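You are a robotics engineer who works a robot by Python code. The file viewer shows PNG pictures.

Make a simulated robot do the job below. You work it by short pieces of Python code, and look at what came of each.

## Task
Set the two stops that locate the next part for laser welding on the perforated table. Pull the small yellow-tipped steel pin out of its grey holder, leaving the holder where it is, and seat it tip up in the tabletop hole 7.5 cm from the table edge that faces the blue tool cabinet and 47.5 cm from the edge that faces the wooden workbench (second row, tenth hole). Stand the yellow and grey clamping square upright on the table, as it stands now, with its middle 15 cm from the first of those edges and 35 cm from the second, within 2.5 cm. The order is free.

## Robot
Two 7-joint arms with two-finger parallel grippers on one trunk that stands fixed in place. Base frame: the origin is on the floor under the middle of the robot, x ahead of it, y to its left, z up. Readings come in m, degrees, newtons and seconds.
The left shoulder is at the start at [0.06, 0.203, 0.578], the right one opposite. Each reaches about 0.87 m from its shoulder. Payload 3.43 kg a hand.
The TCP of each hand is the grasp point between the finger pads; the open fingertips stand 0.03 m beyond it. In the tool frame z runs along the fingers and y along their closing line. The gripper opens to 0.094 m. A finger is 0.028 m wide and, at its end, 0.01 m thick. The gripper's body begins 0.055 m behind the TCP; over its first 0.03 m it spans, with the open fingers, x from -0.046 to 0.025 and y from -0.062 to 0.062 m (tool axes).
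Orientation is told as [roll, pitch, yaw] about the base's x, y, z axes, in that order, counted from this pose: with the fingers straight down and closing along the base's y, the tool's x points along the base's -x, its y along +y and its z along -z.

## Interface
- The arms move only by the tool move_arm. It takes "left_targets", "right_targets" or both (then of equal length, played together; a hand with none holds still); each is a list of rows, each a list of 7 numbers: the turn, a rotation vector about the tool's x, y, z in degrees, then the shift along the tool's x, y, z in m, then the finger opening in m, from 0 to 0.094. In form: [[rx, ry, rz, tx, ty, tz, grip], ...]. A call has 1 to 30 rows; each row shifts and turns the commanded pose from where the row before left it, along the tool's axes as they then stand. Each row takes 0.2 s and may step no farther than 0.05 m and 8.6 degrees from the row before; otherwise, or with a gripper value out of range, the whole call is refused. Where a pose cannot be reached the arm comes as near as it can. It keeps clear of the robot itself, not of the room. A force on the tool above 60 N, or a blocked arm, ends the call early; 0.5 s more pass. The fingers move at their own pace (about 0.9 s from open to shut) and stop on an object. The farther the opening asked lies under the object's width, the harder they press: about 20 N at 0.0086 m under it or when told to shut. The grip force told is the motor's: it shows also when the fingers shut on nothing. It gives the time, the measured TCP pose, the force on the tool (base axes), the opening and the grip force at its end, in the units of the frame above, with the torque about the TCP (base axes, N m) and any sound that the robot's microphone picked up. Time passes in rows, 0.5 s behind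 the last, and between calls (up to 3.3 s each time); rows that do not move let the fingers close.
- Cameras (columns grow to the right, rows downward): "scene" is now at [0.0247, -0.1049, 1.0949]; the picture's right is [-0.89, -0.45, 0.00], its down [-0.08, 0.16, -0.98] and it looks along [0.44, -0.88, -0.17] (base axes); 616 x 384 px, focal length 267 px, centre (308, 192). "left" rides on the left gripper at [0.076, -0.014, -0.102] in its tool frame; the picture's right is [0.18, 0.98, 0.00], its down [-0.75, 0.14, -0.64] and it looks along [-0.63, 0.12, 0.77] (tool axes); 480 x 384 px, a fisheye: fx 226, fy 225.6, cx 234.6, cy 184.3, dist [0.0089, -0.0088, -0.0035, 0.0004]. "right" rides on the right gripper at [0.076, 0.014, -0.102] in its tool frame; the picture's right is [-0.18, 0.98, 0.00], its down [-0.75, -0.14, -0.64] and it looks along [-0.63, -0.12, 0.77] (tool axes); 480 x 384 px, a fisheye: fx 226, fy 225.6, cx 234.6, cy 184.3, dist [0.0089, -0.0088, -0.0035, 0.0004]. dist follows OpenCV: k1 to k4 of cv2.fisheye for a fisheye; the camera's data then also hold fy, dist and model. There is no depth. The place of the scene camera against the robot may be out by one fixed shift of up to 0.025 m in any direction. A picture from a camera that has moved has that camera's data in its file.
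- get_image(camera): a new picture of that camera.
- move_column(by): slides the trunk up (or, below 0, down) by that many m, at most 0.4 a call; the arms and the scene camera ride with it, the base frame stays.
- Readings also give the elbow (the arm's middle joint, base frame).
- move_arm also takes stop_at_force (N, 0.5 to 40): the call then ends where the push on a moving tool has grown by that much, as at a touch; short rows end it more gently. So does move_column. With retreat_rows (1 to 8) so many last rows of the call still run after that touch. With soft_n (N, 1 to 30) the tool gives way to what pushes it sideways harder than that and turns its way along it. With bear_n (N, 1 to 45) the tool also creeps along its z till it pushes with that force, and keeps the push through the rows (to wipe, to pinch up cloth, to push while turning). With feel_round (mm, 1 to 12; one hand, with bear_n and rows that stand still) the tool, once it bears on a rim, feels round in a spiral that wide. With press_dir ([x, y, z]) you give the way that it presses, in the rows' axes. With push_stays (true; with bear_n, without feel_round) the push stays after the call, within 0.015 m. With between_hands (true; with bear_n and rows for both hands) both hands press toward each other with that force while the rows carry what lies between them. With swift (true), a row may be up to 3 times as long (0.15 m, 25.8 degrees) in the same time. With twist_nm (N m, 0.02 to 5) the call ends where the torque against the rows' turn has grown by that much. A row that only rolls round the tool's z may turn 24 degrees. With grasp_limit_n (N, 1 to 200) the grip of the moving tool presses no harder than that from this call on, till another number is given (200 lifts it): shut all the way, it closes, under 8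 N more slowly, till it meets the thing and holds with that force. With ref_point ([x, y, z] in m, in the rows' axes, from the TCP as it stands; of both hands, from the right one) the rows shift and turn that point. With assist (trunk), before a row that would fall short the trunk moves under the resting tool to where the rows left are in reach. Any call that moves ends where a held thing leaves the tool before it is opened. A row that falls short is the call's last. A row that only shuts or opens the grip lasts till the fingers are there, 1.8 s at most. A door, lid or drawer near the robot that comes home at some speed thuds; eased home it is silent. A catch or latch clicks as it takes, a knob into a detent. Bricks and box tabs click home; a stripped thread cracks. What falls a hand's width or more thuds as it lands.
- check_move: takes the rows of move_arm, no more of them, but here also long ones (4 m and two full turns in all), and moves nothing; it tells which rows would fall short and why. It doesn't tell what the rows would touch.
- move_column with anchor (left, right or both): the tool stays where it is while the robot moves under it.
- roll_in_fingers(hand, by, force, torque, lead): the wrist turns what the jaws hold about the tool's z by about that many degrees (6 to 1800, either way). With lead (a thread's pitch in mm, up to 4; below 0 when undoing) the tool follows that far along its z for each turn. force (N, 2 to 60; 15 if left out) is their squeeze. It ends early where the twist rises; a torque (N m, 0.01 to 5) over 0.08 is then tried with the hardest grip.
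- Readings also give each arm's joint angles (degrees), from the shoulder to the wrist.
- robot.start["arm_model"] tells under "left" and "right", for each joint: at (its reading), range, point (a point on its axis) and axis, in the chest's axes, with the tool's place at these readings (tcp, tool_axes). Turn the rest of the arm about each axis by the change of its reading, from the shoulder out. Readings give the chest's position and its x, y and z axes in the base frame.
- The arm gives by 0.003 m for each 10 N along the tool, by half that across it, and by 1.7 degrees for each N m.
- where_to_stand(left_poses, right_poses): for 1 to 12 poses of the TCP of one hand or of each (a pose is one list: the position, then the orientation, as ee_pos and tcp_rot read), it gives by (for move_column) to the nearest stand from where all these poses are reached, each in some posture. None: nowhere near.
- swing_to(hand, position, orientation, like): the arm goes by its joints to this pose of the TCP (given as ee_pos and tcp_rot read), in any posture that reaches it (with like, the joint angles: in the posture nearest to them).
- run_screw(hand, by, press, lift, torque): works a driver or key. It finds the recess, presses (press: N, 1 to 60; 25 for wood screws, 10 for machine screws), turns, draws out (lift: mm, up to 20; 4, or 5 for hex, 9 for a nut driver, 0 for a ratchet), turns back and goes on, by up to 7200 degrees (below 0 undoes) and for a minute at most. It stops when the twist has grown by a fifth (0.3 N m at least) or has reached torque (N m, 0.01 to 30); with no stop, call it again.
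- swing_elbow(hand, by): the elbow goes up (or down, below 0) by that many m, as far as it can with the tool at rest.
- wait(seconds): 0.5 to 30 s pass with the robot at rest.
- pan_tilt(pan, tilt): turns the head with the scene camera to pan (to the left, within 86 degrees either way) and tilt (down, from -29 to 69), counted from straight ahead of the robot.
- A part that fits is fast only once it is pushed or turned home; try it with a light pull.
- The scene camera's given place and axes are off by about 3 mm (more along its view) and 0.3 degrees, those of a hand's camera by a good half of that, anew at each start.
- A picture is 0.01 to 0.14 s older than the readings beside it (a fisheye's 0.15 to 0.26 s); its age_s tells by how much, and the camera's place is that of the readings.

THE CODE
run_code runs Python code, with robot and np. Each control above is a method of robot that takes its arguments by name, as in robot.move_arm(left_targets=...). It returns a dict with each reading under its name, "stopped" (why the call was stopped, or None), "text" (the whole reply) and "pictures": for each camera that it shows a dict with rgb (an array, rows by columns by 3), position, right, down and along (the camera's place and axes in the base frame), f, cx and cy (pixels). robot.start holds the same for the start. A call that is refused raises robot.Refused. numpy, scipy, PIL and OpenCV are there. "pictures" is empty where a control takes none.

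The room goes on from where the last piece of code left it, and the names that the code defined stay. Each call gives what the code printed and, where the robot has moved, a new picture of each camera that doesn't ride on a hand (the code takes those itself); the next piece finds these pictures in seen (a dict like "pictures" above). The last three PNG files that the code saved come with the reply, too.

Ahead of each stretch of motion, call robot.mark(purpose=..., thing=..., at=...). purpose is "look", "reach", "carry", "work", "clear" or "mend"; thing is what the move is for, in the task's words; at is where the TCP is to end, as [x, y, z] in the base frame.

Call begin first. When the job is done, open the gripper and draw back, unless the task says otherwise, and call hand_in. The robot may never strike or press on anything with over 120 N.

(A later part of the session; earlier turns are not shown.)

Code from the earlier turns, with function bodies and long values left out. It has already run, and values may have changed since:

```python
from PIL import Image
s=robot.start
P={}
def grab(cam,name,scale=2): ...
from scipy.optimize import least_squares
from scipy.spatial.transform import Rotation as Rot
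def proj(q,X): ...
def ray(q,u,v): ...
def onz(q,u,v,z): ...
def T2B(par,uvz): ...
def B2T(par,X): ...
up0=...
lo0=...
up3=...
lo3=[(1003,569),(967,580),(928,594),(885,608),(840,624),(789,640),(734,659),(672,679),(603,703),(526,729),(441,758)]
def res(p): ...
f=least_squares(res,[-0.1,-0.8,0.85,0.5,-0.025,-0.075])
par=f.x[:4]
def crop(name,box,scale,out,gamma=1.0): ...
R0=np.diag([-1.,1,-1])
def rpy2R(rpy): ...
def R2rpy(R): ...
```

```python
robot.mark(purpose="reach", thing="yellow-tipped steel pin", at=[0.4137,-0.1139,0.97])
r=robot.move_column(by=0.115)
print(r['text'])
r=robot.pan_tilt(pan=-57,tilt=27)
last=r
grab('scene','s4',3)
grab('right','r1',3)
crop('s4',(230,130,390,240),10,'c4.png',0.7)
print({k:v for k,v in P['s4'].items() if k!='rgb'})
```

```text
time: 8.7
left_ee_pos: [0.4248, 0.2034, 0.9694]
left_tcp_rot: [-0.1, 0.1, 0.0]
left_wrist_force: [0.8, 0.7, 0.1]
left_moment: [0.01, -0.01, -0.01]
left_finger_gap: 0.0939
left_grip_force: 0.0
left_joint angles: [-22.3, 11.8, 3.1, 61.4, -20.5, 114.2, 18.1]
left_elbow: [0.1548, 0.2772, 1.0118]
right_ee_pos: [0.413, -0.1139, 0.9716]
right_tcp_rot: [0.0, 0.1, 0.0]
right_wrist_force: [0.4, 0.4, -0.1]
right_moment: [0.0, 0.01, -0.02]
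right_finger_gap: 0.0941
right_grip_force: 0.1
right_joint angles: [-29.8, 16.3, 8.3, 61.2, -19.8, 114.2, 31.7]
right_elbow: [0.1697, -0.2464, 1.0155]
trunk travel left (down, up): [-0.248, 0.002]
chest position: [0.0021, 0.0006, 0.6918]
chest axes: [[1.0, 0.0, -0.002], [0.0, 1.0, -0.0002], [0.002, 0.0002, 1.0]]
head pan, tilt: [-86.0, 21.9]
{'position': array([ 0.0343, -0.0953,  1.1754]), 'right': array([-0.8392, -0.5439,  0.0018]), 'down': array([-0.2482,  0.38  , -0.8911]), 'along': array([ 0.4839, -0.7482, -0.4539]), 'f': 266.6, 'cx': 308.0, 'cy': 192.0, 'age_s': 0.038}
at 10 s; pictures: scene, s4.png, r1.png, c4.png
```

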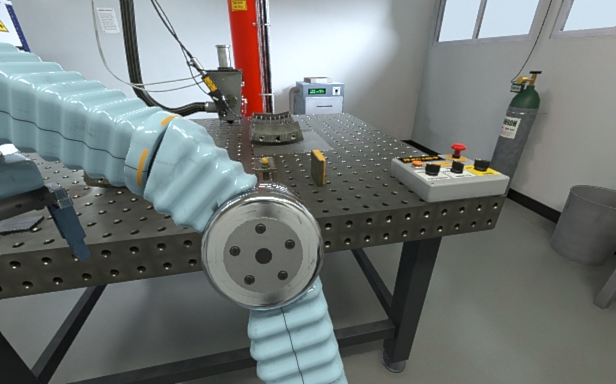

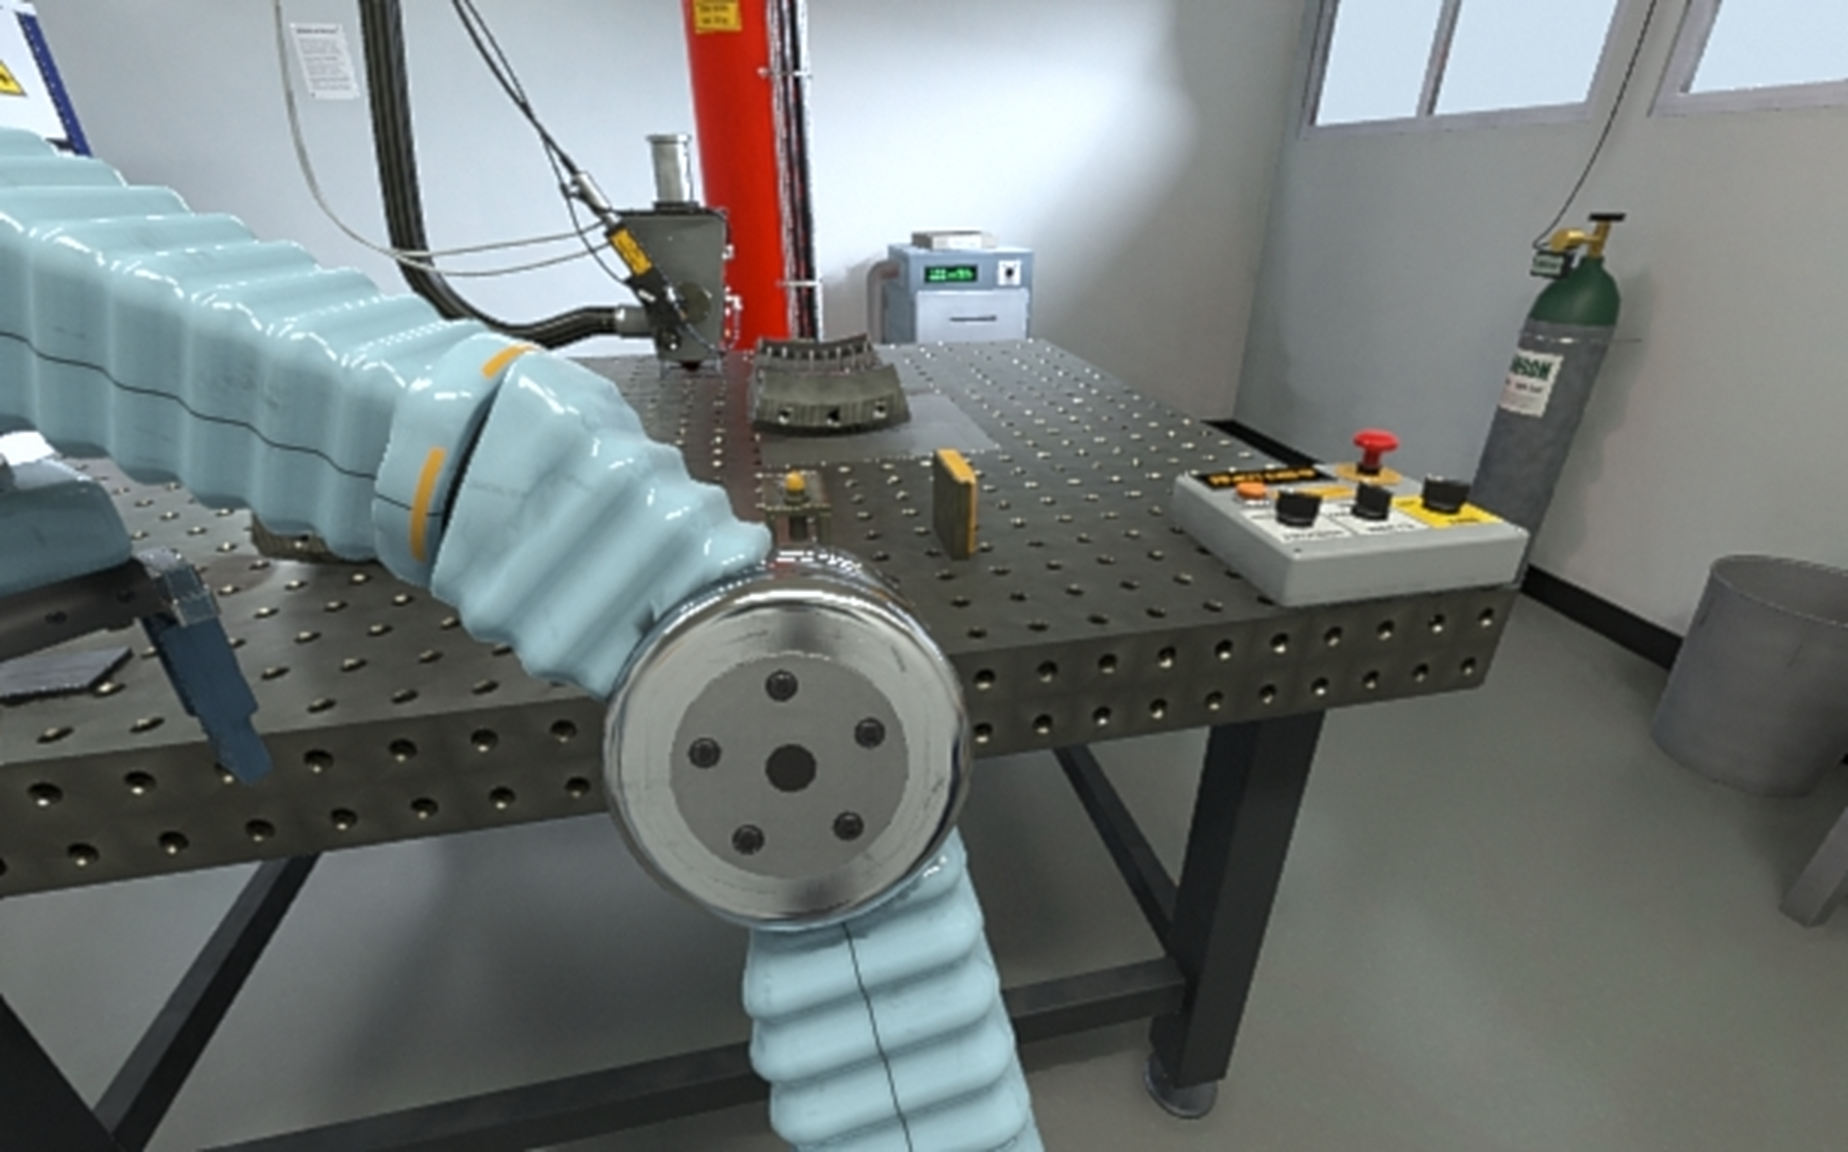

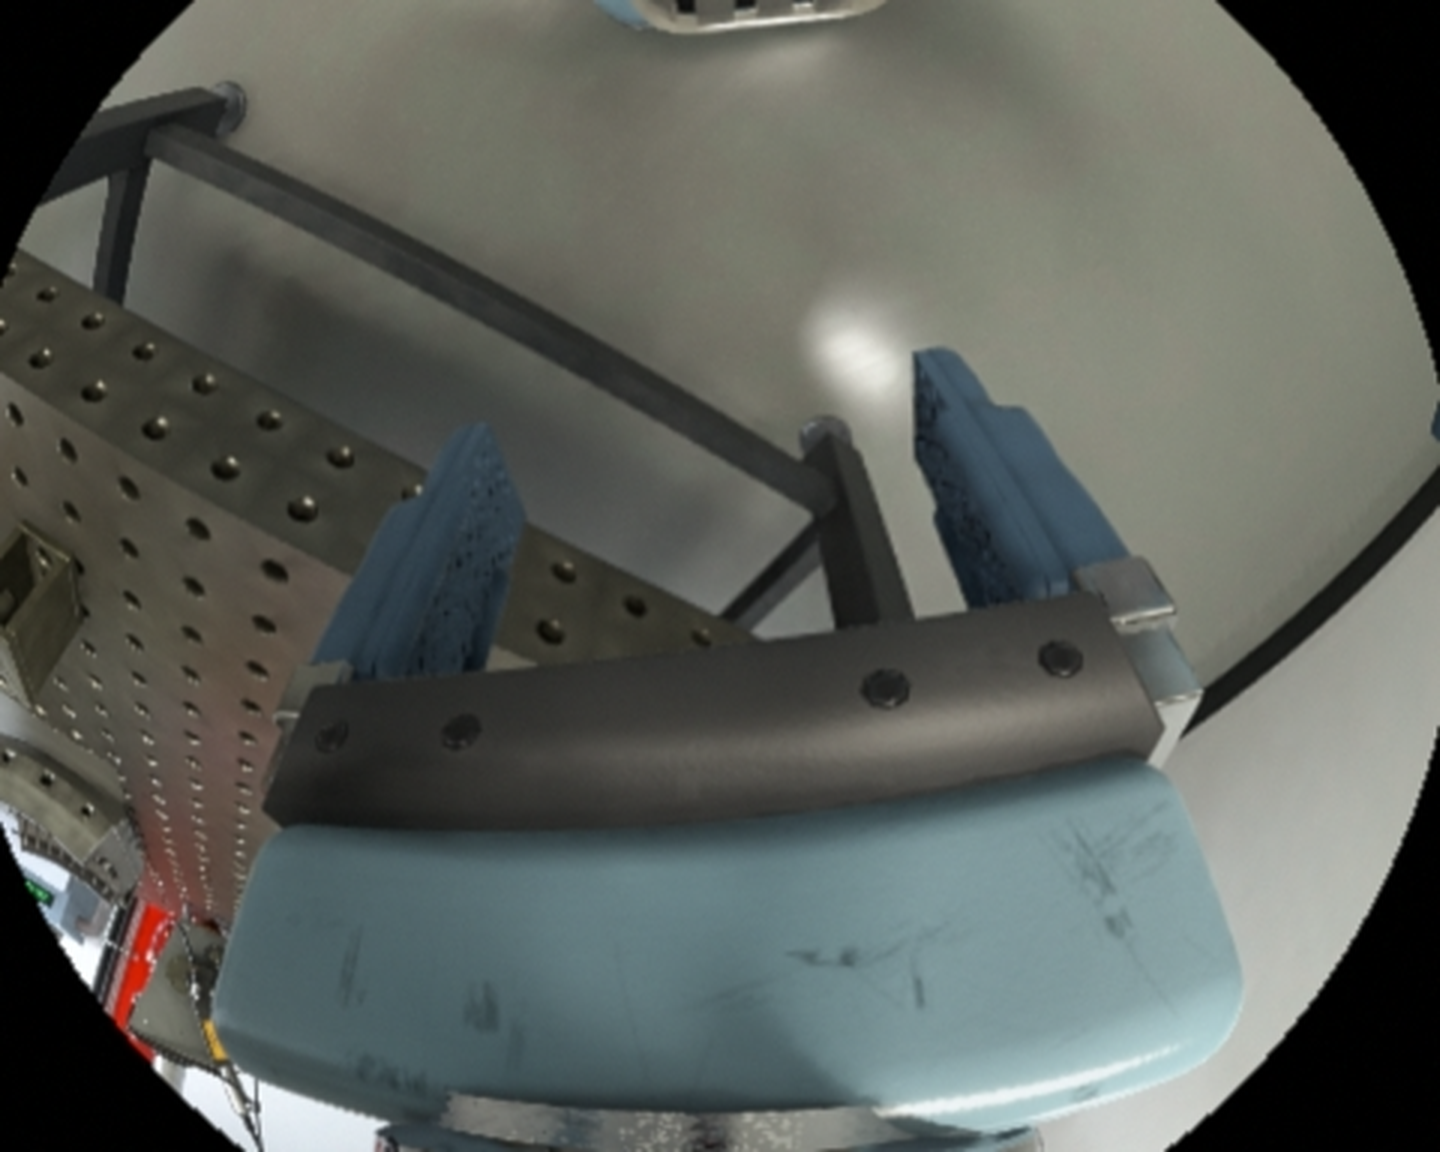

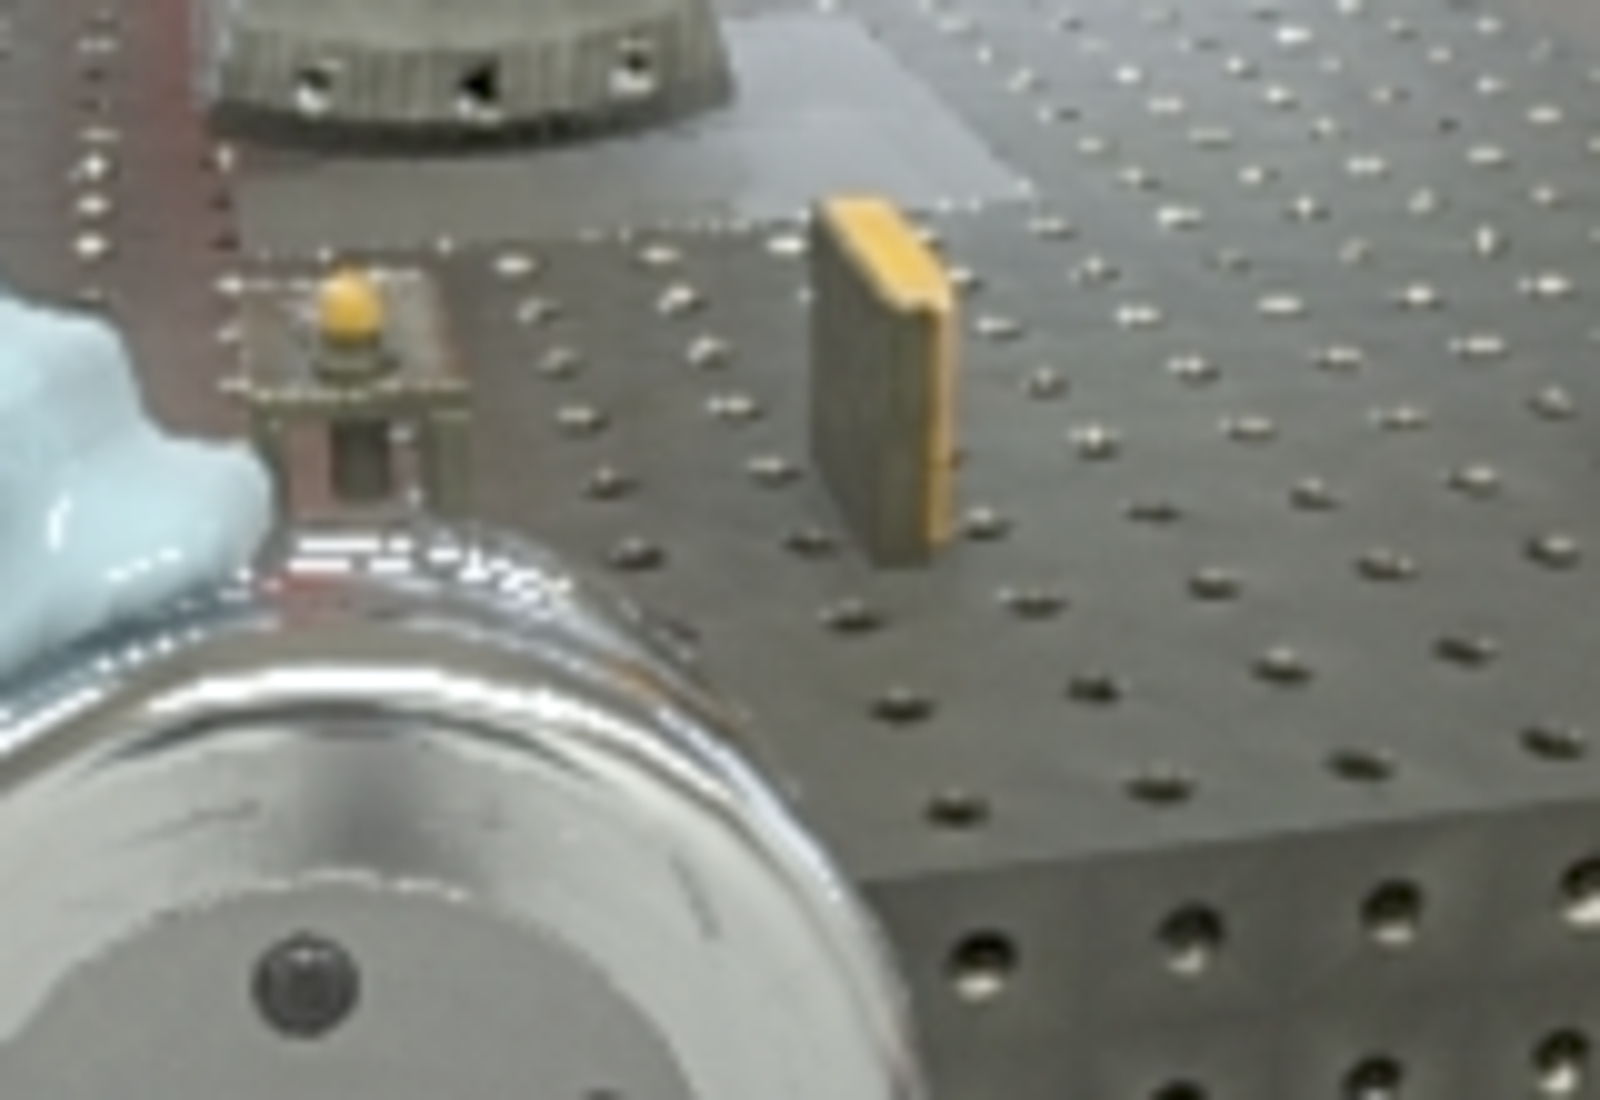

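```python
q=P['r1']
def onv(q,u,v,par,v0=0):
    d=ray(q,u,v);o=B2T(par,q['position'])[0];dd=B2T(par,q['position']+d)[0]-o
    return o+dd*(v0-o[1])/dd[1]
side=[(47,293),(92,320),(144,350),(203,383),(269,419),(341,456),(564,571),(635,606),(702,636),(40,357),(93,391),(155,428),(226,468),(302,509),(551,631)]
top=[(14,412),(67,448),(128,487),(197,528),(274,570),(21,475),(71,511),(129,547),(194,585),(264,623),(133,599),(192,635),(257,669)]
for uv in side: print(uv,onv(q,uv[0]/3,uv[1]/3,par).round(4))
for uv in top: print(uv,B2T(par,onz(q,uv[0]/3,uv[1]/3,par[2])).round(4))
def tool(r): return np.array(r['right_ee_pos']),rpy2R(r['right_tcp_rot'])
tp,tR=tool(last)
def ontooly(q,u,v,y,tp,tR):
    o=tR.T@(q['position']-tp);d=tR.T@ray(q,u,v);return o+d*(y-o[1])/d[1]
for uv,y in (((487,424),-0.047),((526,517),-0.047),((505,600),-0.047),((486,668),-0.047),((418,675),-0.047),((914,353),0.047),((914,452),0.047),((970,606),0.047),((1035,590),0.047)):
    print(uv,ontooly(q,uv[0]/3,uv[1]/3,y,tp,tR).round(4))
crop('r1',(90,100,400,240),5,'c1.png',0.6)
```

```text
(47, 293) [ 0.5126  0.     -0.0872]
(92, 320) [ 0.5631  0.     -0.0867]
(144, 350) [ 0.6136  0.     -0.0866]
(203, 383) [ 0.6641  0.     -0.0865]
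(269, 419) [ 0.7151  0.     -0.0865]
(341, 456) [ 0.7661  0.     -0.0874]
(564, 571) [ 0.9175  0.     -0.0853]
(635, 606) [ 0.9679  0.     -0.0846]
(702, 636) [ 1.0187  0.     -0.086 ]
(40, 357) [ 0.5628  0.     -0.0362]
(93, 391) [ 0.6139  0.     -0.0356]
(155, 428) [ 0.6648  0.     -0.0356]
(226, 468) [ 0.716   0.     -0.0357]
(302, 509) [ 0.7659  0.     -0.0356]
(551, 631) [ 0.918   0.     -0.0354]
(14, 412) [[0.5759 0.0102 0.    ]]
(67, 448) [[0.6247 0.0105 0.    ]]
(128, 487) [[0.6728 0.0111 0.    ]]
(197, 528) [[0.7206 0.0116 0.    ]]
(274, 570) [[0.7689 0.0117 0.    ]]
(21, 475) [[0.5779 0.0575 0.    ]]
(71, 511) [[0.6251 0.0592 0.    ]]
(129, 547) [[0.6733 0.0586 0.    ]]
(194, 585) [[0.7214 0.0587 0.    ]]
(264, 623) [[0.769  0.0589 0.    ]]
(133, 599) [[0.6746 0.1071 0.    ]]
(192, 635) [[0.7214 0.1091 0.    ]]
(257, 669) [[0.7692 0.1084 0.    ]]
(487, 424) [ 0.0151 -0.047   0.0286]
(526, 517) [-0.0121 -0.047   0.0289]
(505, 600) [-0.0144 -0.047   0.0017]
(486, 668) [-0.0148 -0.047  -0.0176]
(418, 675) [ 0.0042 -0.047  -0.0354]
(914, 353) [0.0166 0.047  0.0248]
(914, 452) [-0.0092  0.047   0.0269]
(970, 606) [-0.0149  0.047  -0.0176]
(1035, 590) [ 0.012   0.047  -0.0417]
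at 10 s; pictures: c1.png
```

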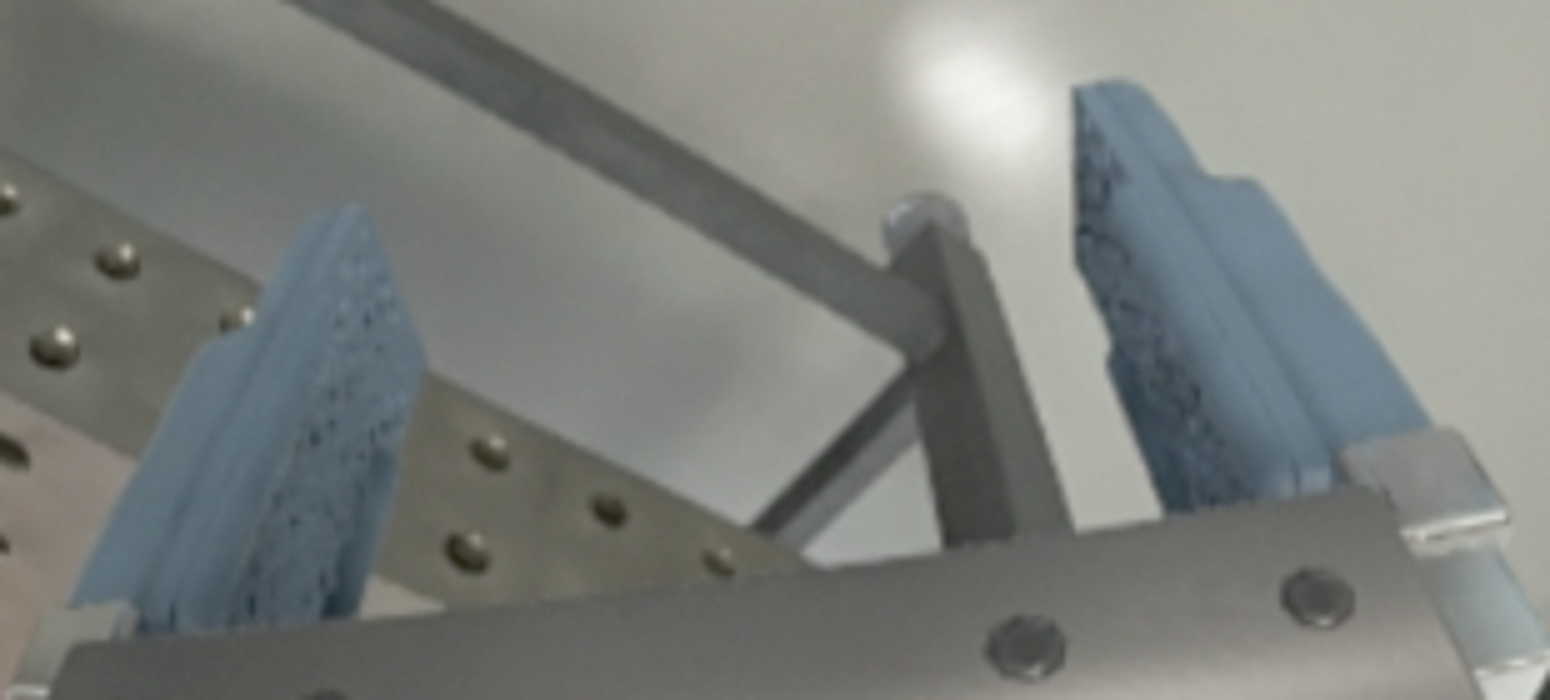

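```python
par_s=par.copy()
sideT=[(0.525,-.075),(0.575,-.075),(0.625,-.075),(0.675,-.075),(0.725,-.075),(0.775,-.075),(0.925,-.075),(0.975,-.075),(1.025,-.075),(0.575,-.025),(0.625,-.025),(0.675,-.025),(0.725,-.025),(0.775,-.025),(0.925,-.025)]
topT=[(0.575+.05*i,0.025) for i in range(5)]+[(0.575+.05*i,0.075) for i in range(5)]+[(0.675+.05*i,0.125) for i in range(3)]
XT=np.array([[a,0,b] for a,b in sideT]+[[a,b,0] for a,b in topT]);UV=np.array(side+top)/3
f=least_squares(lambda p:(proj(P['r1'],T2B(p,XT))-UV).ravel(),par_s)
print(f.x,np.degrees(f.x[3]),f.fun.std(),f.x[:3]-par_s[:3])
par=f.x.copy()
OBS={'r1':(XT,UV)}
# pin from scene pictures
def tri(L):
    A=np.zeros((3,3));b=np.zeros(3)
    for q,u,v in L:
        d=ray(q,u,v);M=np.eye(3)-np.outer(d,d);A+=M;b+=M@q['position']
    return np.linalg.solve(A,b)
print('tip tri',B2T(par_s,tri([(P['s0'],200+325/12,190+170/12),(P['s3'],35+255/10,135+152/10),(P['s4'],230+348/10,130+268/10)])))
for v0 in (0.14,0.145,0.15,0.155):
    print(v0,[onv(P['s0'],200+a/12,190+b/12,par_s,v0).round(4) for a,b in((325,170),(330,300),(337,475))])
print('holder top front',onv(P['s0'],200+190/12,190+342/12,par_s,0.122),onv(P['s4'],230+250/10,130+396/10,par_s,0.122))
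for a,b in ((250,396),(468,385),(435,272),(238,285),(355,362)): print(B2T(par_s,onz(P['s4'],230+a/10,130+b/10,par_s[2]+0.079)).round(4))

AM=s['arm_model']['right']
def fk(qd,chest,CA=np.eye(3)):
    R=np.eye(3);t=np.zeros(3);pts=[]
    for i in range(7):
        p=np.array(AM['point'][i]);a=np.array(AM['axis'][i]);a=a/np.linalg.norm(a)
        pts.append(R@p+t)
        Ri=Rot.from_rotvec(a*np.radians(qd[i]-AM['at'][i])).as_matrix()
        t=t+R@(p-Ri@p);R=R@Ri
    return chest+CA@(R@np.array(AM['tcp'])+t),CA@R@np.array(AM['tool_axes']).T,chest+np.array(pts)@CA.T
print(fk(last['right_joint angles'],np.array(last['chest position']),np.array(last['chest axes']).T)[:2])
```

```text
[-0.0748362  -0.8827853   0.84786684  0.78123569] 44.76150791006832 0.24715640964901664 [-0.00940098 -0.00206427 -0.00798883]
tip tri [[0.59963113 0.1233024  0.1074306 ]]
0.14 [array([0.5994, 0.14  , 0.1045]), array([0.5997, 0.14  , 0.0788]), array([0.6001, 0.14  , 0.0438])]
0.145 [array([0.5993, 0.145 , 0.1034]), array([0.5996, 0.145 , 0.0776]), array([0.6   , 0.145 , 0.0422])]
0.15 [array([0.5992, 0.15  , 0.1023]), array([0.5995, 0.15  , 0.0763]), array([0.5999, 0.15  , 0.0406])]
0.155 [array([0.5991, 0.155 , 0.1012]), array([0.5994, 0.155 , 0.075 ]), array([0.5998, 0.155 , 0.0391])]
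holder top front [0.62518621 0.122      0.07750274] [0.62588559 0.122      0.0768572 ]
[[0.6259 0.1166 0.079 ]]
[[0.5744 0.1131 0.079 ]]
[[0.5746 0.1952 0.079 ]]
[[0.6263 0.1956 0.079 ]]
[[0.5999 0.1337 0.079 ]]
(array([ 0.41185737, -0.11227109,  0.97297978]), array([[-1.00000540e+00, -8.81282286e-04, -9.17362297e-04],
       [-8.81169135e-04,  9.99998945e-01, -1.19373321e-03],
       [ 9.18434001e-04, -1.19263180e-03, -1.00000511e+00]]))
at 10 s; pictures: none, as the robot has not moved
```

```python
from scipy.spatial.transform import Slerp
from scipy.interpolate import CubicSpline, PchipInterpolator
def rows_from(p0,R0_,poses,grips):
    rows=[];p=np.array(p0);R=R0_
    for (pn,Rn),g in zip(poses,grips):
        rv=Rot.from_matrix(R.T@Rn).as_rotvec(degrees=True);t=R.T@(pn-p)
        rows.append([float(x) for x in list(rv)+list(t)+[g]]);p=pn;R=Rn
    return rows
def ease(n):
    t=np.arange(1,n+1)/n
    return 0.5*t+0.5*(0.5-0.5*np.cos(np.pi*t))
def bez(pts,t):
    pts=[np.array(x,float) for x in pts]
    while len(pts)>1: pts=[a*(1-t)+b*t for a,b in zip(pts[:-1],pts[1:])]
    return pts[0]
def plan(p0,Ra,ctrl,Rb,n,g0,g1=None):
    g1=g0 if g1 is None else g1
    sl=Slerp([0,1],Rot.from_matrix([Ra,Rb]));ts=ease(n).clip(0,1)
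    poses=[(bez([p0]+list(ctrl),t),sl(t).as_matrix()) for t in ts]
    return rows_from(p0,Ra,poses,[g0+(g1-g0)*t for t in ts]),poses
yawT=np.degrees(par[3])-90
Rg=rpy2R([0,-45,yawT])
tp,tR=tool(last)
A1=T2B(par,[0.6,0.065,0.155])[0]
rows,poses=plan(tp,tR,[T2B(par,[0.68,-0.06,0.16])[0],A1],Rg,14,0.094,0.05)
print(np.round(rows,3))
print(robot.check_move(right_targets=rows)['text'])
G=T2B(par,[0.6,0.139,0.11])[0]
H=T2B(par,[0.475,0.064,0.034])[0]
ps=poses+[(G,Rg),(G+[0,0,0.05],Rg),(H+[0,0,0.12],Rg),(H,Rg),(T2B(par,[0.45,0.19,0.06])[0],Rg),(T2B(par,[0.35,0.145,0.075])[0],Rg)]
print(robot.check_move(right_targets=rows_from(tp,tR,ps,[0.05]*len(ps)))['text'])
```

```text
[[ 7.450e-01 -1.788e+00  1.799e+00  4.000e-03 -2.100e-02 -3.000e-03
   9.200e-02]
 [ 9.620e-01 -2.309e+00  2.322e+00  4.000e-03 -2.600e-02 -3.000e-03
   9.000e-02]
 [ 1.162e+00 -2.790e+00  2.806e+00  2.000e-03 -3.100e-02 -3.000e-03
   8.700e-02]
 [ 1.336e+00 -3.207e+00  3.226e+00  0.000e+00 -3.500e-02 -3.000e-03
   8.400e-02]
 [ 1.475e+00 -3.540e+00  3.561e+00 -3.000e-03 -3.700e-02 -1.000e-03
   8.000e-02]
 [ 1.571e+00 -3.772e+00  3.794e+00 -6.000e-03 -3.700e-02  0.000e+00
   7.600e-02]
 [ 1.621e+00 -3.890e+00  3.913e+00 -9.000e-03 -3.600e-02  3.000e-03
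   7.200e-02]
 [ 1.621e+00 -3.890e+00  3.913e+00 -1.200e-02 -3.300e-02  5.000e-03
   6.800e-02]
 [ 1.571e+00 -3.772e+00  3.794e+00 -1.300e-02 -2.900e-02  7.000e-03
   6.400e-02]
 [ 1.475e+00 -3.540e+00  3.561e+00 -1.400e-02 -2.400e-02  9.000e-03
   6.000e-02]
 [ 1.336e+00 -3.207e+00  3.226e+00 -1.300e-02 -1.900e-02  1.000e-02
   5.700e-02]
 [ 1.162e+00 -2.790e+00  2.806e+00 -1.100e-02 -1.500e-02  1.000e-02
   5.400e-02]
 [ 9.620e-01 -2.309e+00  2.322e+00 -9.000e-03 -1.100e-02  9.000e-03
   5.200e-02]
 [ 7.450e-01 -1.788e+00  1.799e+00 -7.000e-03 -7.000e-03  7.000e-03
   5.000e-02]]
every row is in reach
every row is in reach
at 10 s; pictures: scene
```

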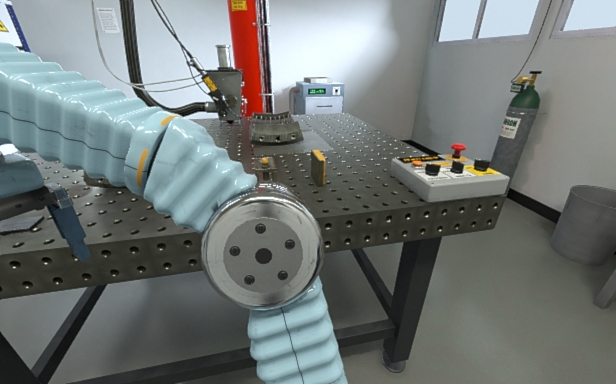

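```python
robot.mark(purpose="reach", thing="yellow-tipped steel pin", at=[float(x) for x in G])
last=robot.move_arm(right_targets=rows)
def show(r):
    print('t',r['time'],'stopped',r['stopped'])
    print('\n'.join(l for l in r['text'].split('\n') if not l.startswith(('left_','head','chest axes','time'))))
    print('table coords',B2T(par,r['right_ee_pos']).round(4))
show(last);print(A1)
POSE={'r1':(tp,tR)}
grab('right','r2',3);POSE['r2']=tool(last)
```

```text
t 14.0 stopped None
right_ee_pos: [0.3948, -0.5051, 1.0043]
right_tcp_rot: [0.0, -45.0, -45.3]
right_wrist_force: [-0.3, 0.5, 0.1]
right_moment: [-0.03, -0.03, -0.01]
right_finger_gap: 0.0499
right_grip_force: 0.0
right_joint angles: [-9.4, -13.9, -11.5, 80.8, -49.1, 72.3, 33.7]
right_elbow: [0.014, -0.3327, 1.0103]
right joints allow a turn about the tool's z of: [140.0, -210.0]
trunk travel left (down, up): [-0.248, 0.002]
chest position: [0.0017, 0.0001, 0.6918]
table coords [[0.5994 0.0625 0.1564]]
[ 0.39696041 -0.50644374  1.00286684]
at 14 s; pictures: scene, r2.png
```

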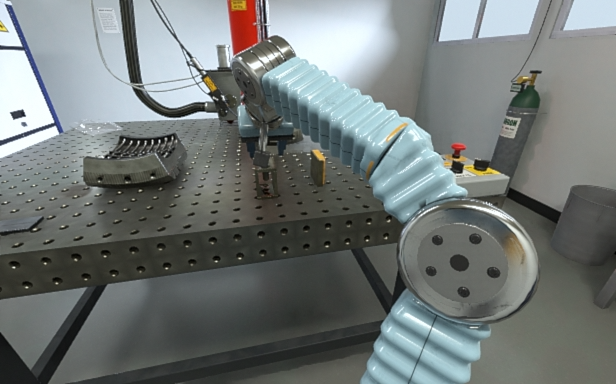

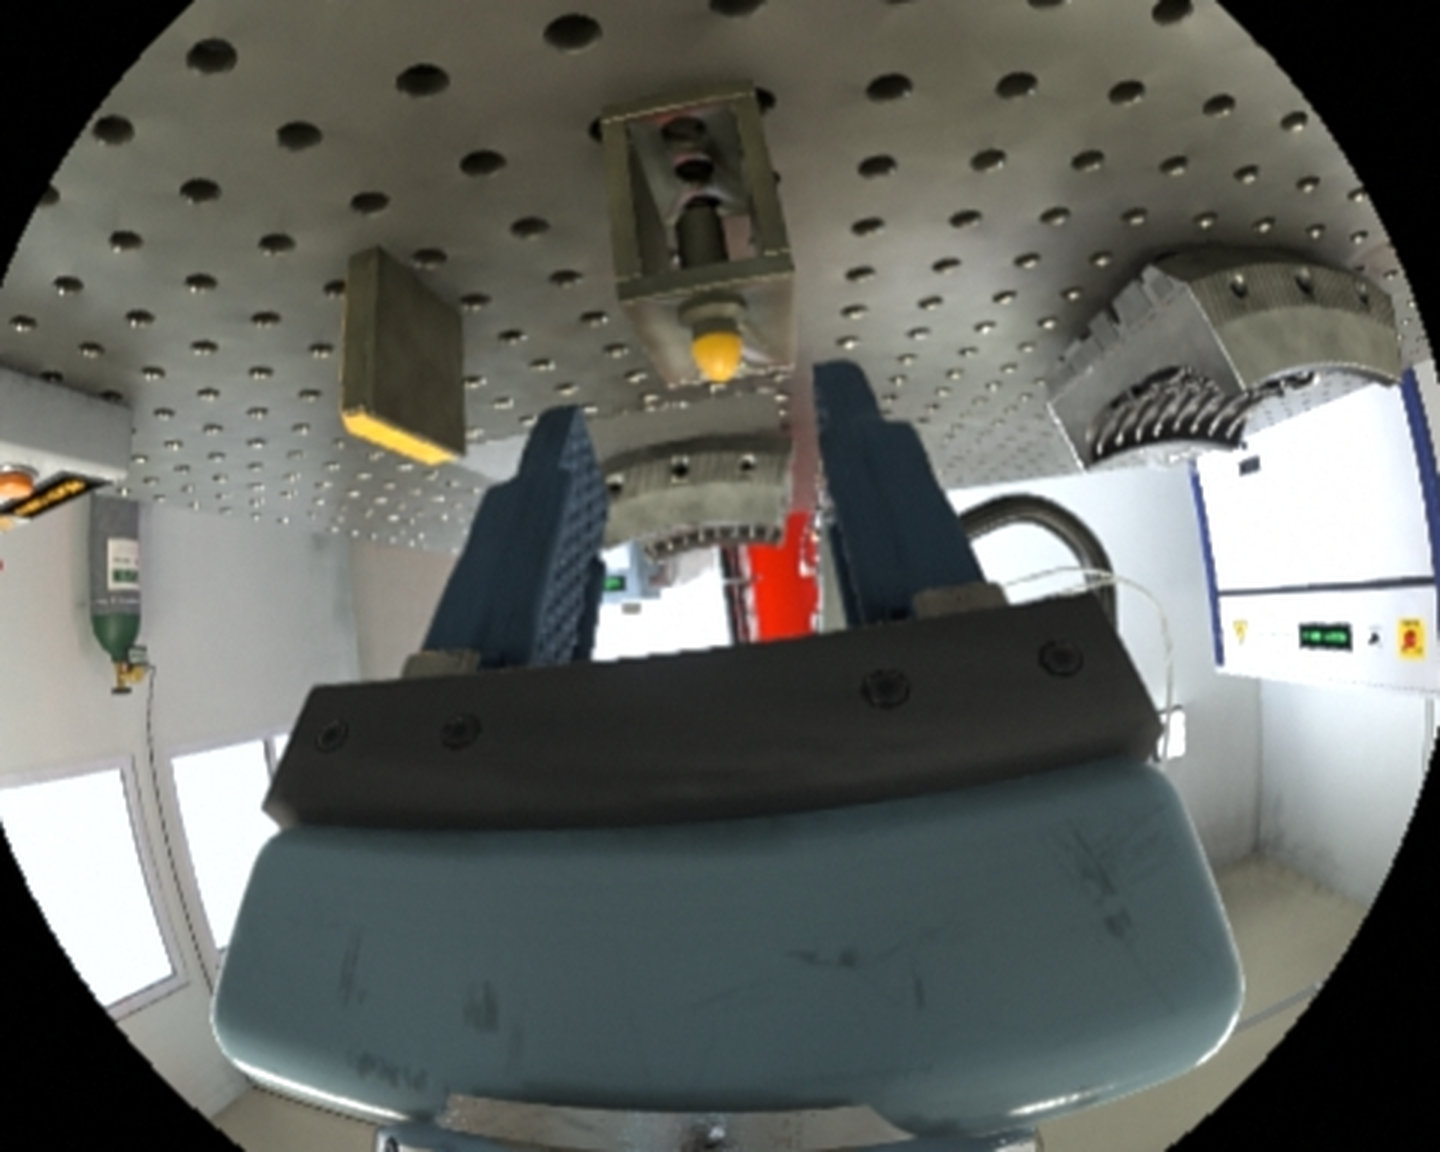

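```python
from scipy.ndimage import map_coordinates, gaussian_filter
from PIL import ImageDraw
def grabavg(cam,name,n=6,scale=3):
    ims=[]
    for i in range(n):
        q=robot.get_image(camera=cam)['pictures'][cam];ims.append(q['rgb'].astype(float))
    q=dict(q);q['rgbf']=np.mean(ims,0);q['rgb']=q['rgbf'].round().astype(np.uint8);P[name]=q
    if scale:
        h,w=q['rgb'].shape[:2];Image.fromarray(q['rgb']).resize((w*scale,h*scale),Image.LANCZOS).save(name+'.png')
    return q
grabavg('right','r2',scale=0)
def RT(par):
    a=par[3];return np.array([[np.cos(a),np.sin(a),0],[np.sin(a),-np.cos(a),0],[0,0,1]])  # base->table (improper, fine)
def camT(q,par):
    c=dict(q);M=RT(par)
    c['position']=B2T(par,q['position'])[0]
    A=np.array([q['right'],q['down'],q['along']]);U,_,V=np.linalg.svd(A);A=U@V
    for k,a in zip(('right','down','along'),A): c[k]=M@a
    return c
def pert(c,d):
    c=dict(c);R=Rot.from_rotvec(d[3:6]).as_matrix();c['position']=c['position']+d[:3]
    for k in('right','down','along'): c[k]=R@c[k]
    return c
def samp(c,X,gray=True,order=3):
    uv=proj(c,X);im=c.get('rgbf',c['rgb']).astype(float)
    if gray: return map_coordinates(im.mean(2),[uv[:,1]-.5,uv[:,0]-.5],order=order)
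    return np.stack([map_coordinates(im[...,k],[uv[:,1]-.5,uv[:,0]-.5],order=order) for k in range(3)],-1)
def rect(c,o,ex,ey,w,h,res,gamma=0.7):
    xs,ys=np.meshgrid(np.arange(int(round(w/res)))*res,np.arange(int(round(h/res)))*res)
    X=np.array(o)+xs.reshape(-1,1)*np.array(ex)+ys.reshape(-1,1)*np.array(ey)
    a=samp(c,X,False).reshape(xs.shape+(3,)).clip(0,255)/255
    return Image.fromarray((a**gamma*255).astype(np.uint8))
def topview(c,out,u1=0.8,v1=0.3,w=0.5,h=0.3,res=0.0003,z=0):
    I=rect(c,[u1,v1,z],[-1,0,0],[0,-1,0],w,h,res);D=ImageDraw.Draw(I)
    for i in range(30):
        for j in range(8):
            x=(u1-0.025-0.05*i)/res;y=(v1-0.025-0.05*j)/res;r=0.008/res
            D.ellipse([x-r,y-r,x+r,y+r],outline=(255,0,0));D.text((x+r,y+r),f'{i+1},{j+1}',fill=(0,255,0))
    I.save(out)
c2=camT(P['r2'],par)
topview(c2,'t2.png')
I=crop('r2',(185,15,285,135),10,'c2.png',0.7);I.rotate(180).save('c2.png')
```

```text
at 14 s; pictures: t2.png, c2.png
```

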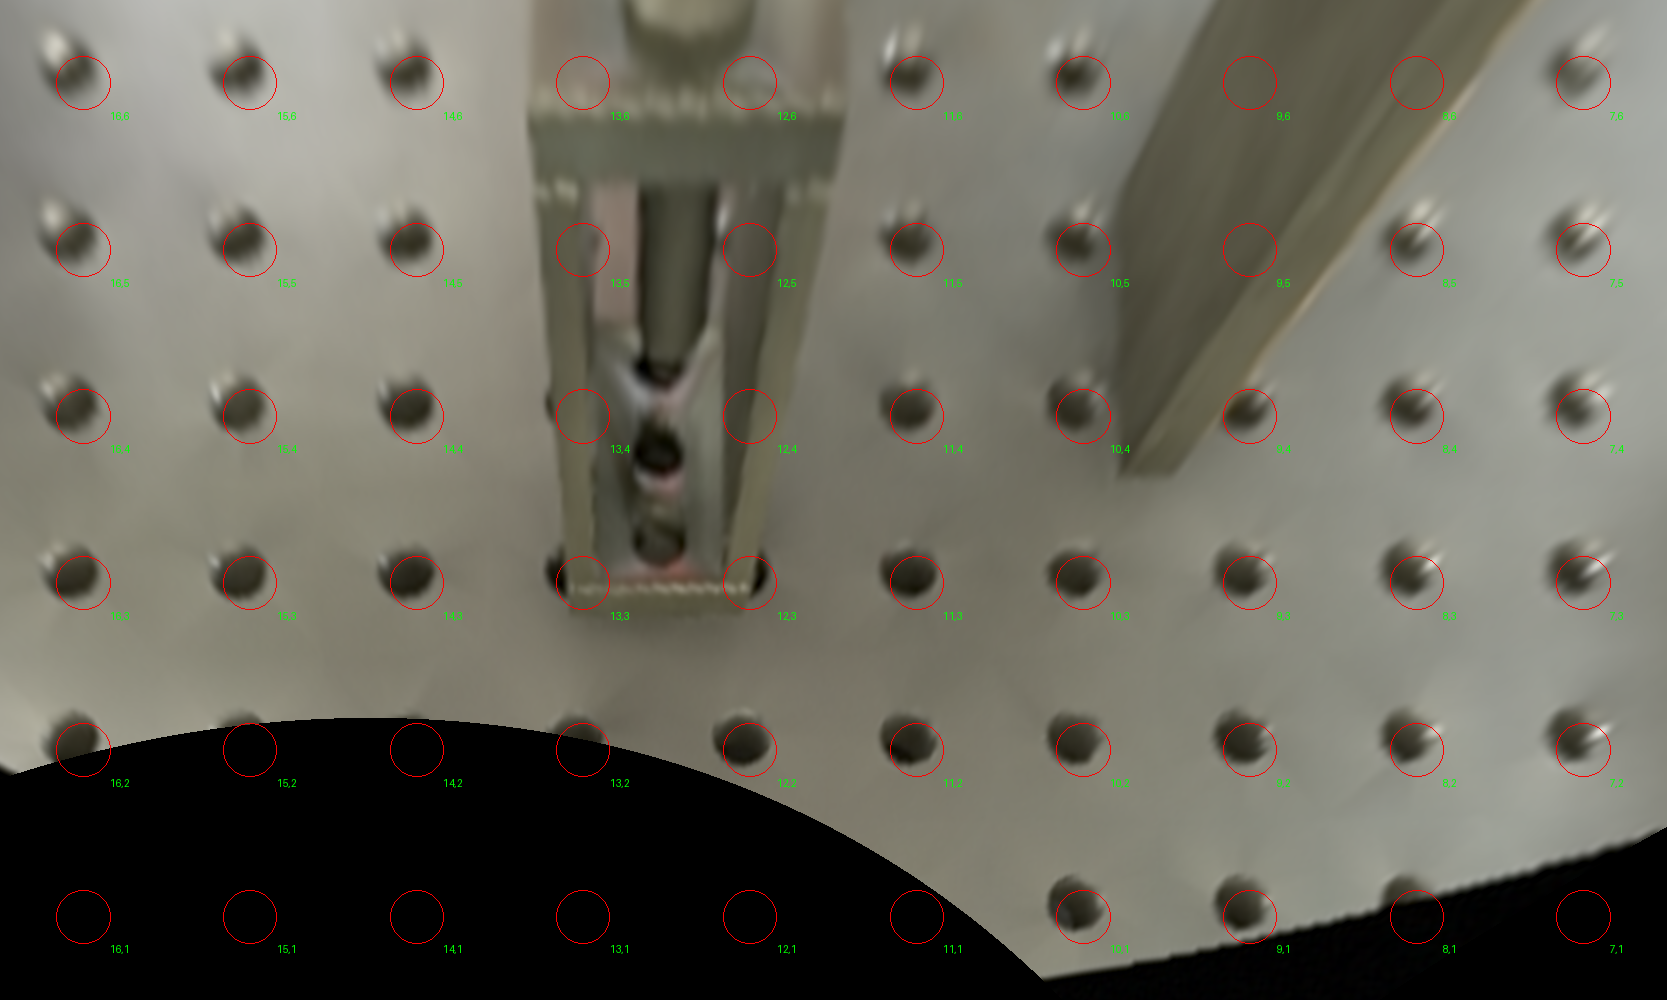

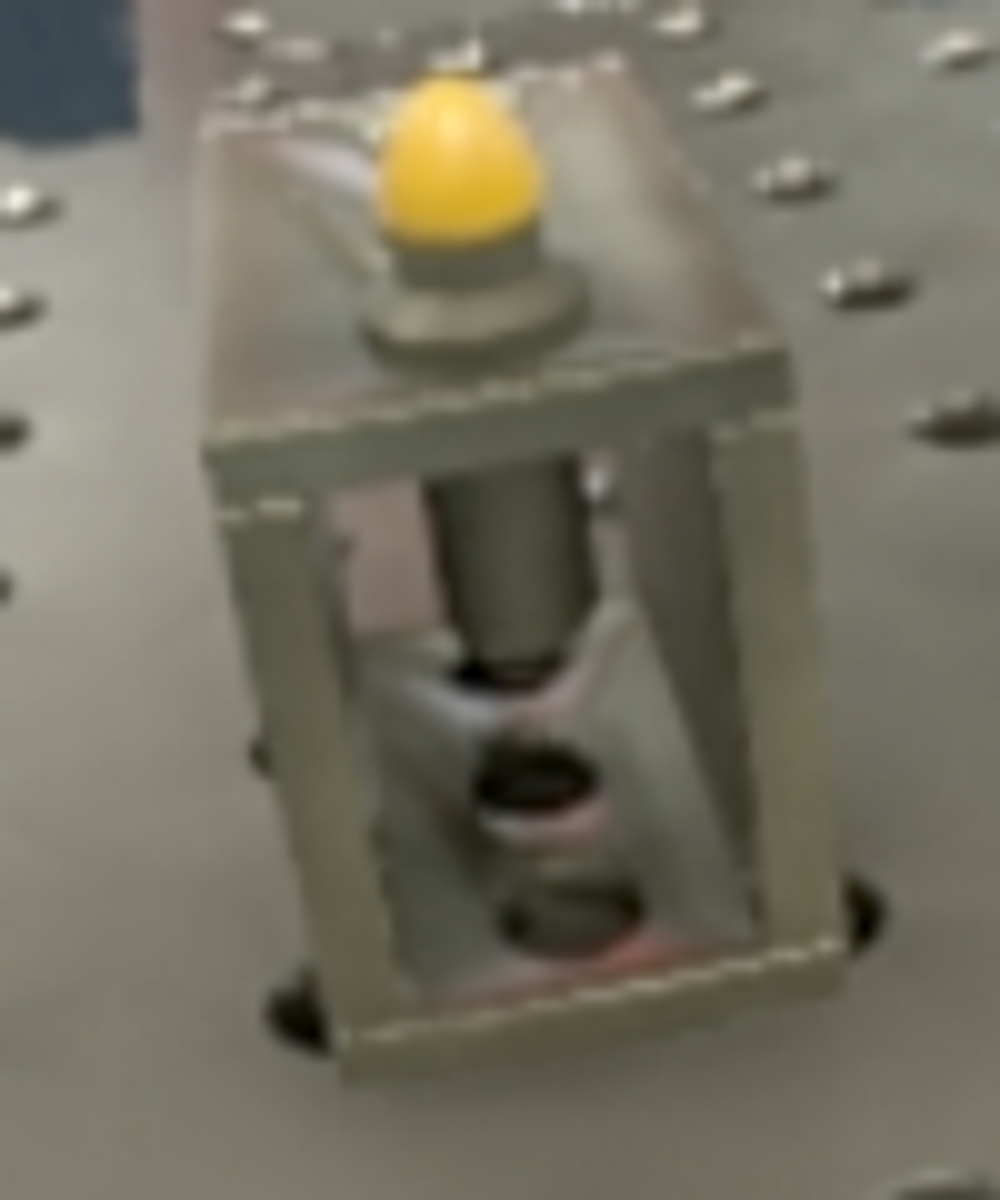

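```python
def edges(c,holes,rr=(0.004,0.0125)):
    out=[];rs=np.arange(rr[0],rr[1],0.0001)
    for (i,j) in holes:
        C=np.array([0.05*i-0.025,0.05*j-0.025,0])
        an=np.linspace(0,2*np.pi,48,endpoint=False);dirs=np.c_[np.cos(an),np.sin(an),0*an]
        ring=C+0.016*dirs;uv=proj(c,ring)
        if (uv<2).any() or (uv[:,0]>478).any() or (np.hypot(uv[:,0]-c['cx'],uv[:,1]-c['cy'])>243).any(): continue
        bg=np.median(samp(c,ring))
        for d in dirs:
            pr=samp(c,C+rs[:,None]*d,order=1)
            if pr.max()>bg*1.22 or pr.min()>bg*0.7: continue
            g=np.gradient(gaussian_filter(pr,5));k=g.argmax()
            if k<8 or k>len(rs)-9: continue
            w=g[k-8:k+9].clip(0);r=(rs[k-8:k+9]*w).sum()/w.sum()
            out.append(list(C)+list(proj(c,C+r*d)[0]))
    return np.array(out)
def rays(c,uv):
    a=(uv[:,0]-c['cx'])/c['f'];b=(uv[:,1]-c['cy'])/c['fy'];td=np.hypot(a,b);k=c['dist'];th=td
    for _ in range(12): th=td/(1+k[0]*th**2+k[1]*th**4+k[2]*th**6+k[3]*th**8)
    return (np.sin(th)*a/td)[:,None]*c['right']+(np.sin(th)*b/td)[:,None]*c['down']+np.cos(th)[:,None]*c['along']
def eres(c,E,rad):
    d=rays(c,E[:,3:]);X=c['position']-d*(c['position'][2]/d[:,2:3]);D=X-E[:,:3];r=np.linalg.norm(D,axis=1)
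    return (r-rad)/np.linalg.norm(X-c['position'],axis=1)*226
def fitcam(c,holes,it=3):
    for k in range(it):
        E=edges(c,holes)
        f=least_squares(lambda d:eres(pert(c,d),E,d[6]),[0,0,0,0,0,0,0.008],loss='soft_l1',f_scale=0.3,x_scale=0.001)
        c=pert(c,f.x)
    print(len(E),'rad',f.x[6].round(5),'rms',f.fun.std().round(3),'sd',(np.sqrt(np.diag(np.linalg.inv(f.jac.T@f.jac)))*0.3*1000).round(2))
    return c,E
holes=[(i,j) for i in (7,8,9,10,11,14,15,16,17) for j in (1,2,3)]+[(12,2),(11,4),(11,5),(14,4),(14,5),(15,4),(15,5),(16,4),(8,4),(7,4),(11,6),(14,6)]
c2n=camT(P['r2'],par)
c2,E2=fitcam(pert(c2n,np.array([-0.003,-0.002,0,0,0,0])),holes)
def cdiff(a,b):
    Ra=np.array([a['right'],a['down'],a['along']]).T;Rb=np.array([b['right'],b['down'],b['along']]).T
    print('dpos mm',((a['position']-b['position'])*1000).round(2),'drot deg',Rot.from_matrix(Ra@Rb.T).as_rotvec(degrees=True).round(3))
cdiff(c2,c2n);print(c2['position'])
topview(c2,'t2.png')
def cc(x,y): return 285-x/10,135-y/10
print('base front',onz(c2,*cc(342,1085),0),onz(c2,*cc(846,990),0))
def onvv(c,u,v,v0):
    d=ray(c,u,v);return c['position']+d*(v0-c['position'][1])/d[1]
vf=onz(c2,*cc(600,1040),0)[1];print(vf)
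print('top front',onvv(c2,*cc(203,447),vf),onvv(c2,*cc(788,343),vf), 'bottom plate',onvv(c2,*cc(600,993),vf))
zt=onvv(c2,*cc(203,447),vf)[2];zb=onvv(c2,*cc(600,993),vf)[2]
print('top back',onz(c2,*cc(203,125),zt),onz(c2,*cc(625,58),zt))
print('lower holes',onz(c2,*cc(568,912),zb),onz(c2,*cc(535,778),zb),onz(c2,*cc(508,668),zb))
print('collar',onz(c2,*cc(362,325),zt+0.002),onz(c2,*cc(590,295),zt+0.002),onz(c2,*cc(480,348),zt+0.003))
```

```text
1159 rad 0.00747 rms 0.666 sd [0.14 0.09 0.1  0.4  0.28 0.32 0.02]
dpos mm [-1.55 -2.72  0.54] drot deg [-0.122  0.131  0.266]
[ 0.6114162  -0.06392464  0.17387373]
base front [0.62653525 0.11318857 0.        ] [0.57419224 0.11306191 0.        ]
0.11350495310763356
top front [0.62596291 0.11350495 0.0793954 ] [0.57407243 0.11350495 0.07970563] bottom plate [0.59915985 0.11350495 0.00696946]
top back [0.62525666 0.19584956 0.0793954 ] [0.57332976 0.19579369 0.0793954 ]
lower holes [0.60018215 0.12752492 0.00696946] [0.59997246 0.15284555 0.00696946] [0.59982928 0.17679722 0.00696946]
collar [0.61051688 0.12928595 0.0813954 ] [0.58929321 0.1274607  0.0813954 ] [0.600636   0.11848775 0.0823954 ]
at 14 s; pictures: t2.png
```

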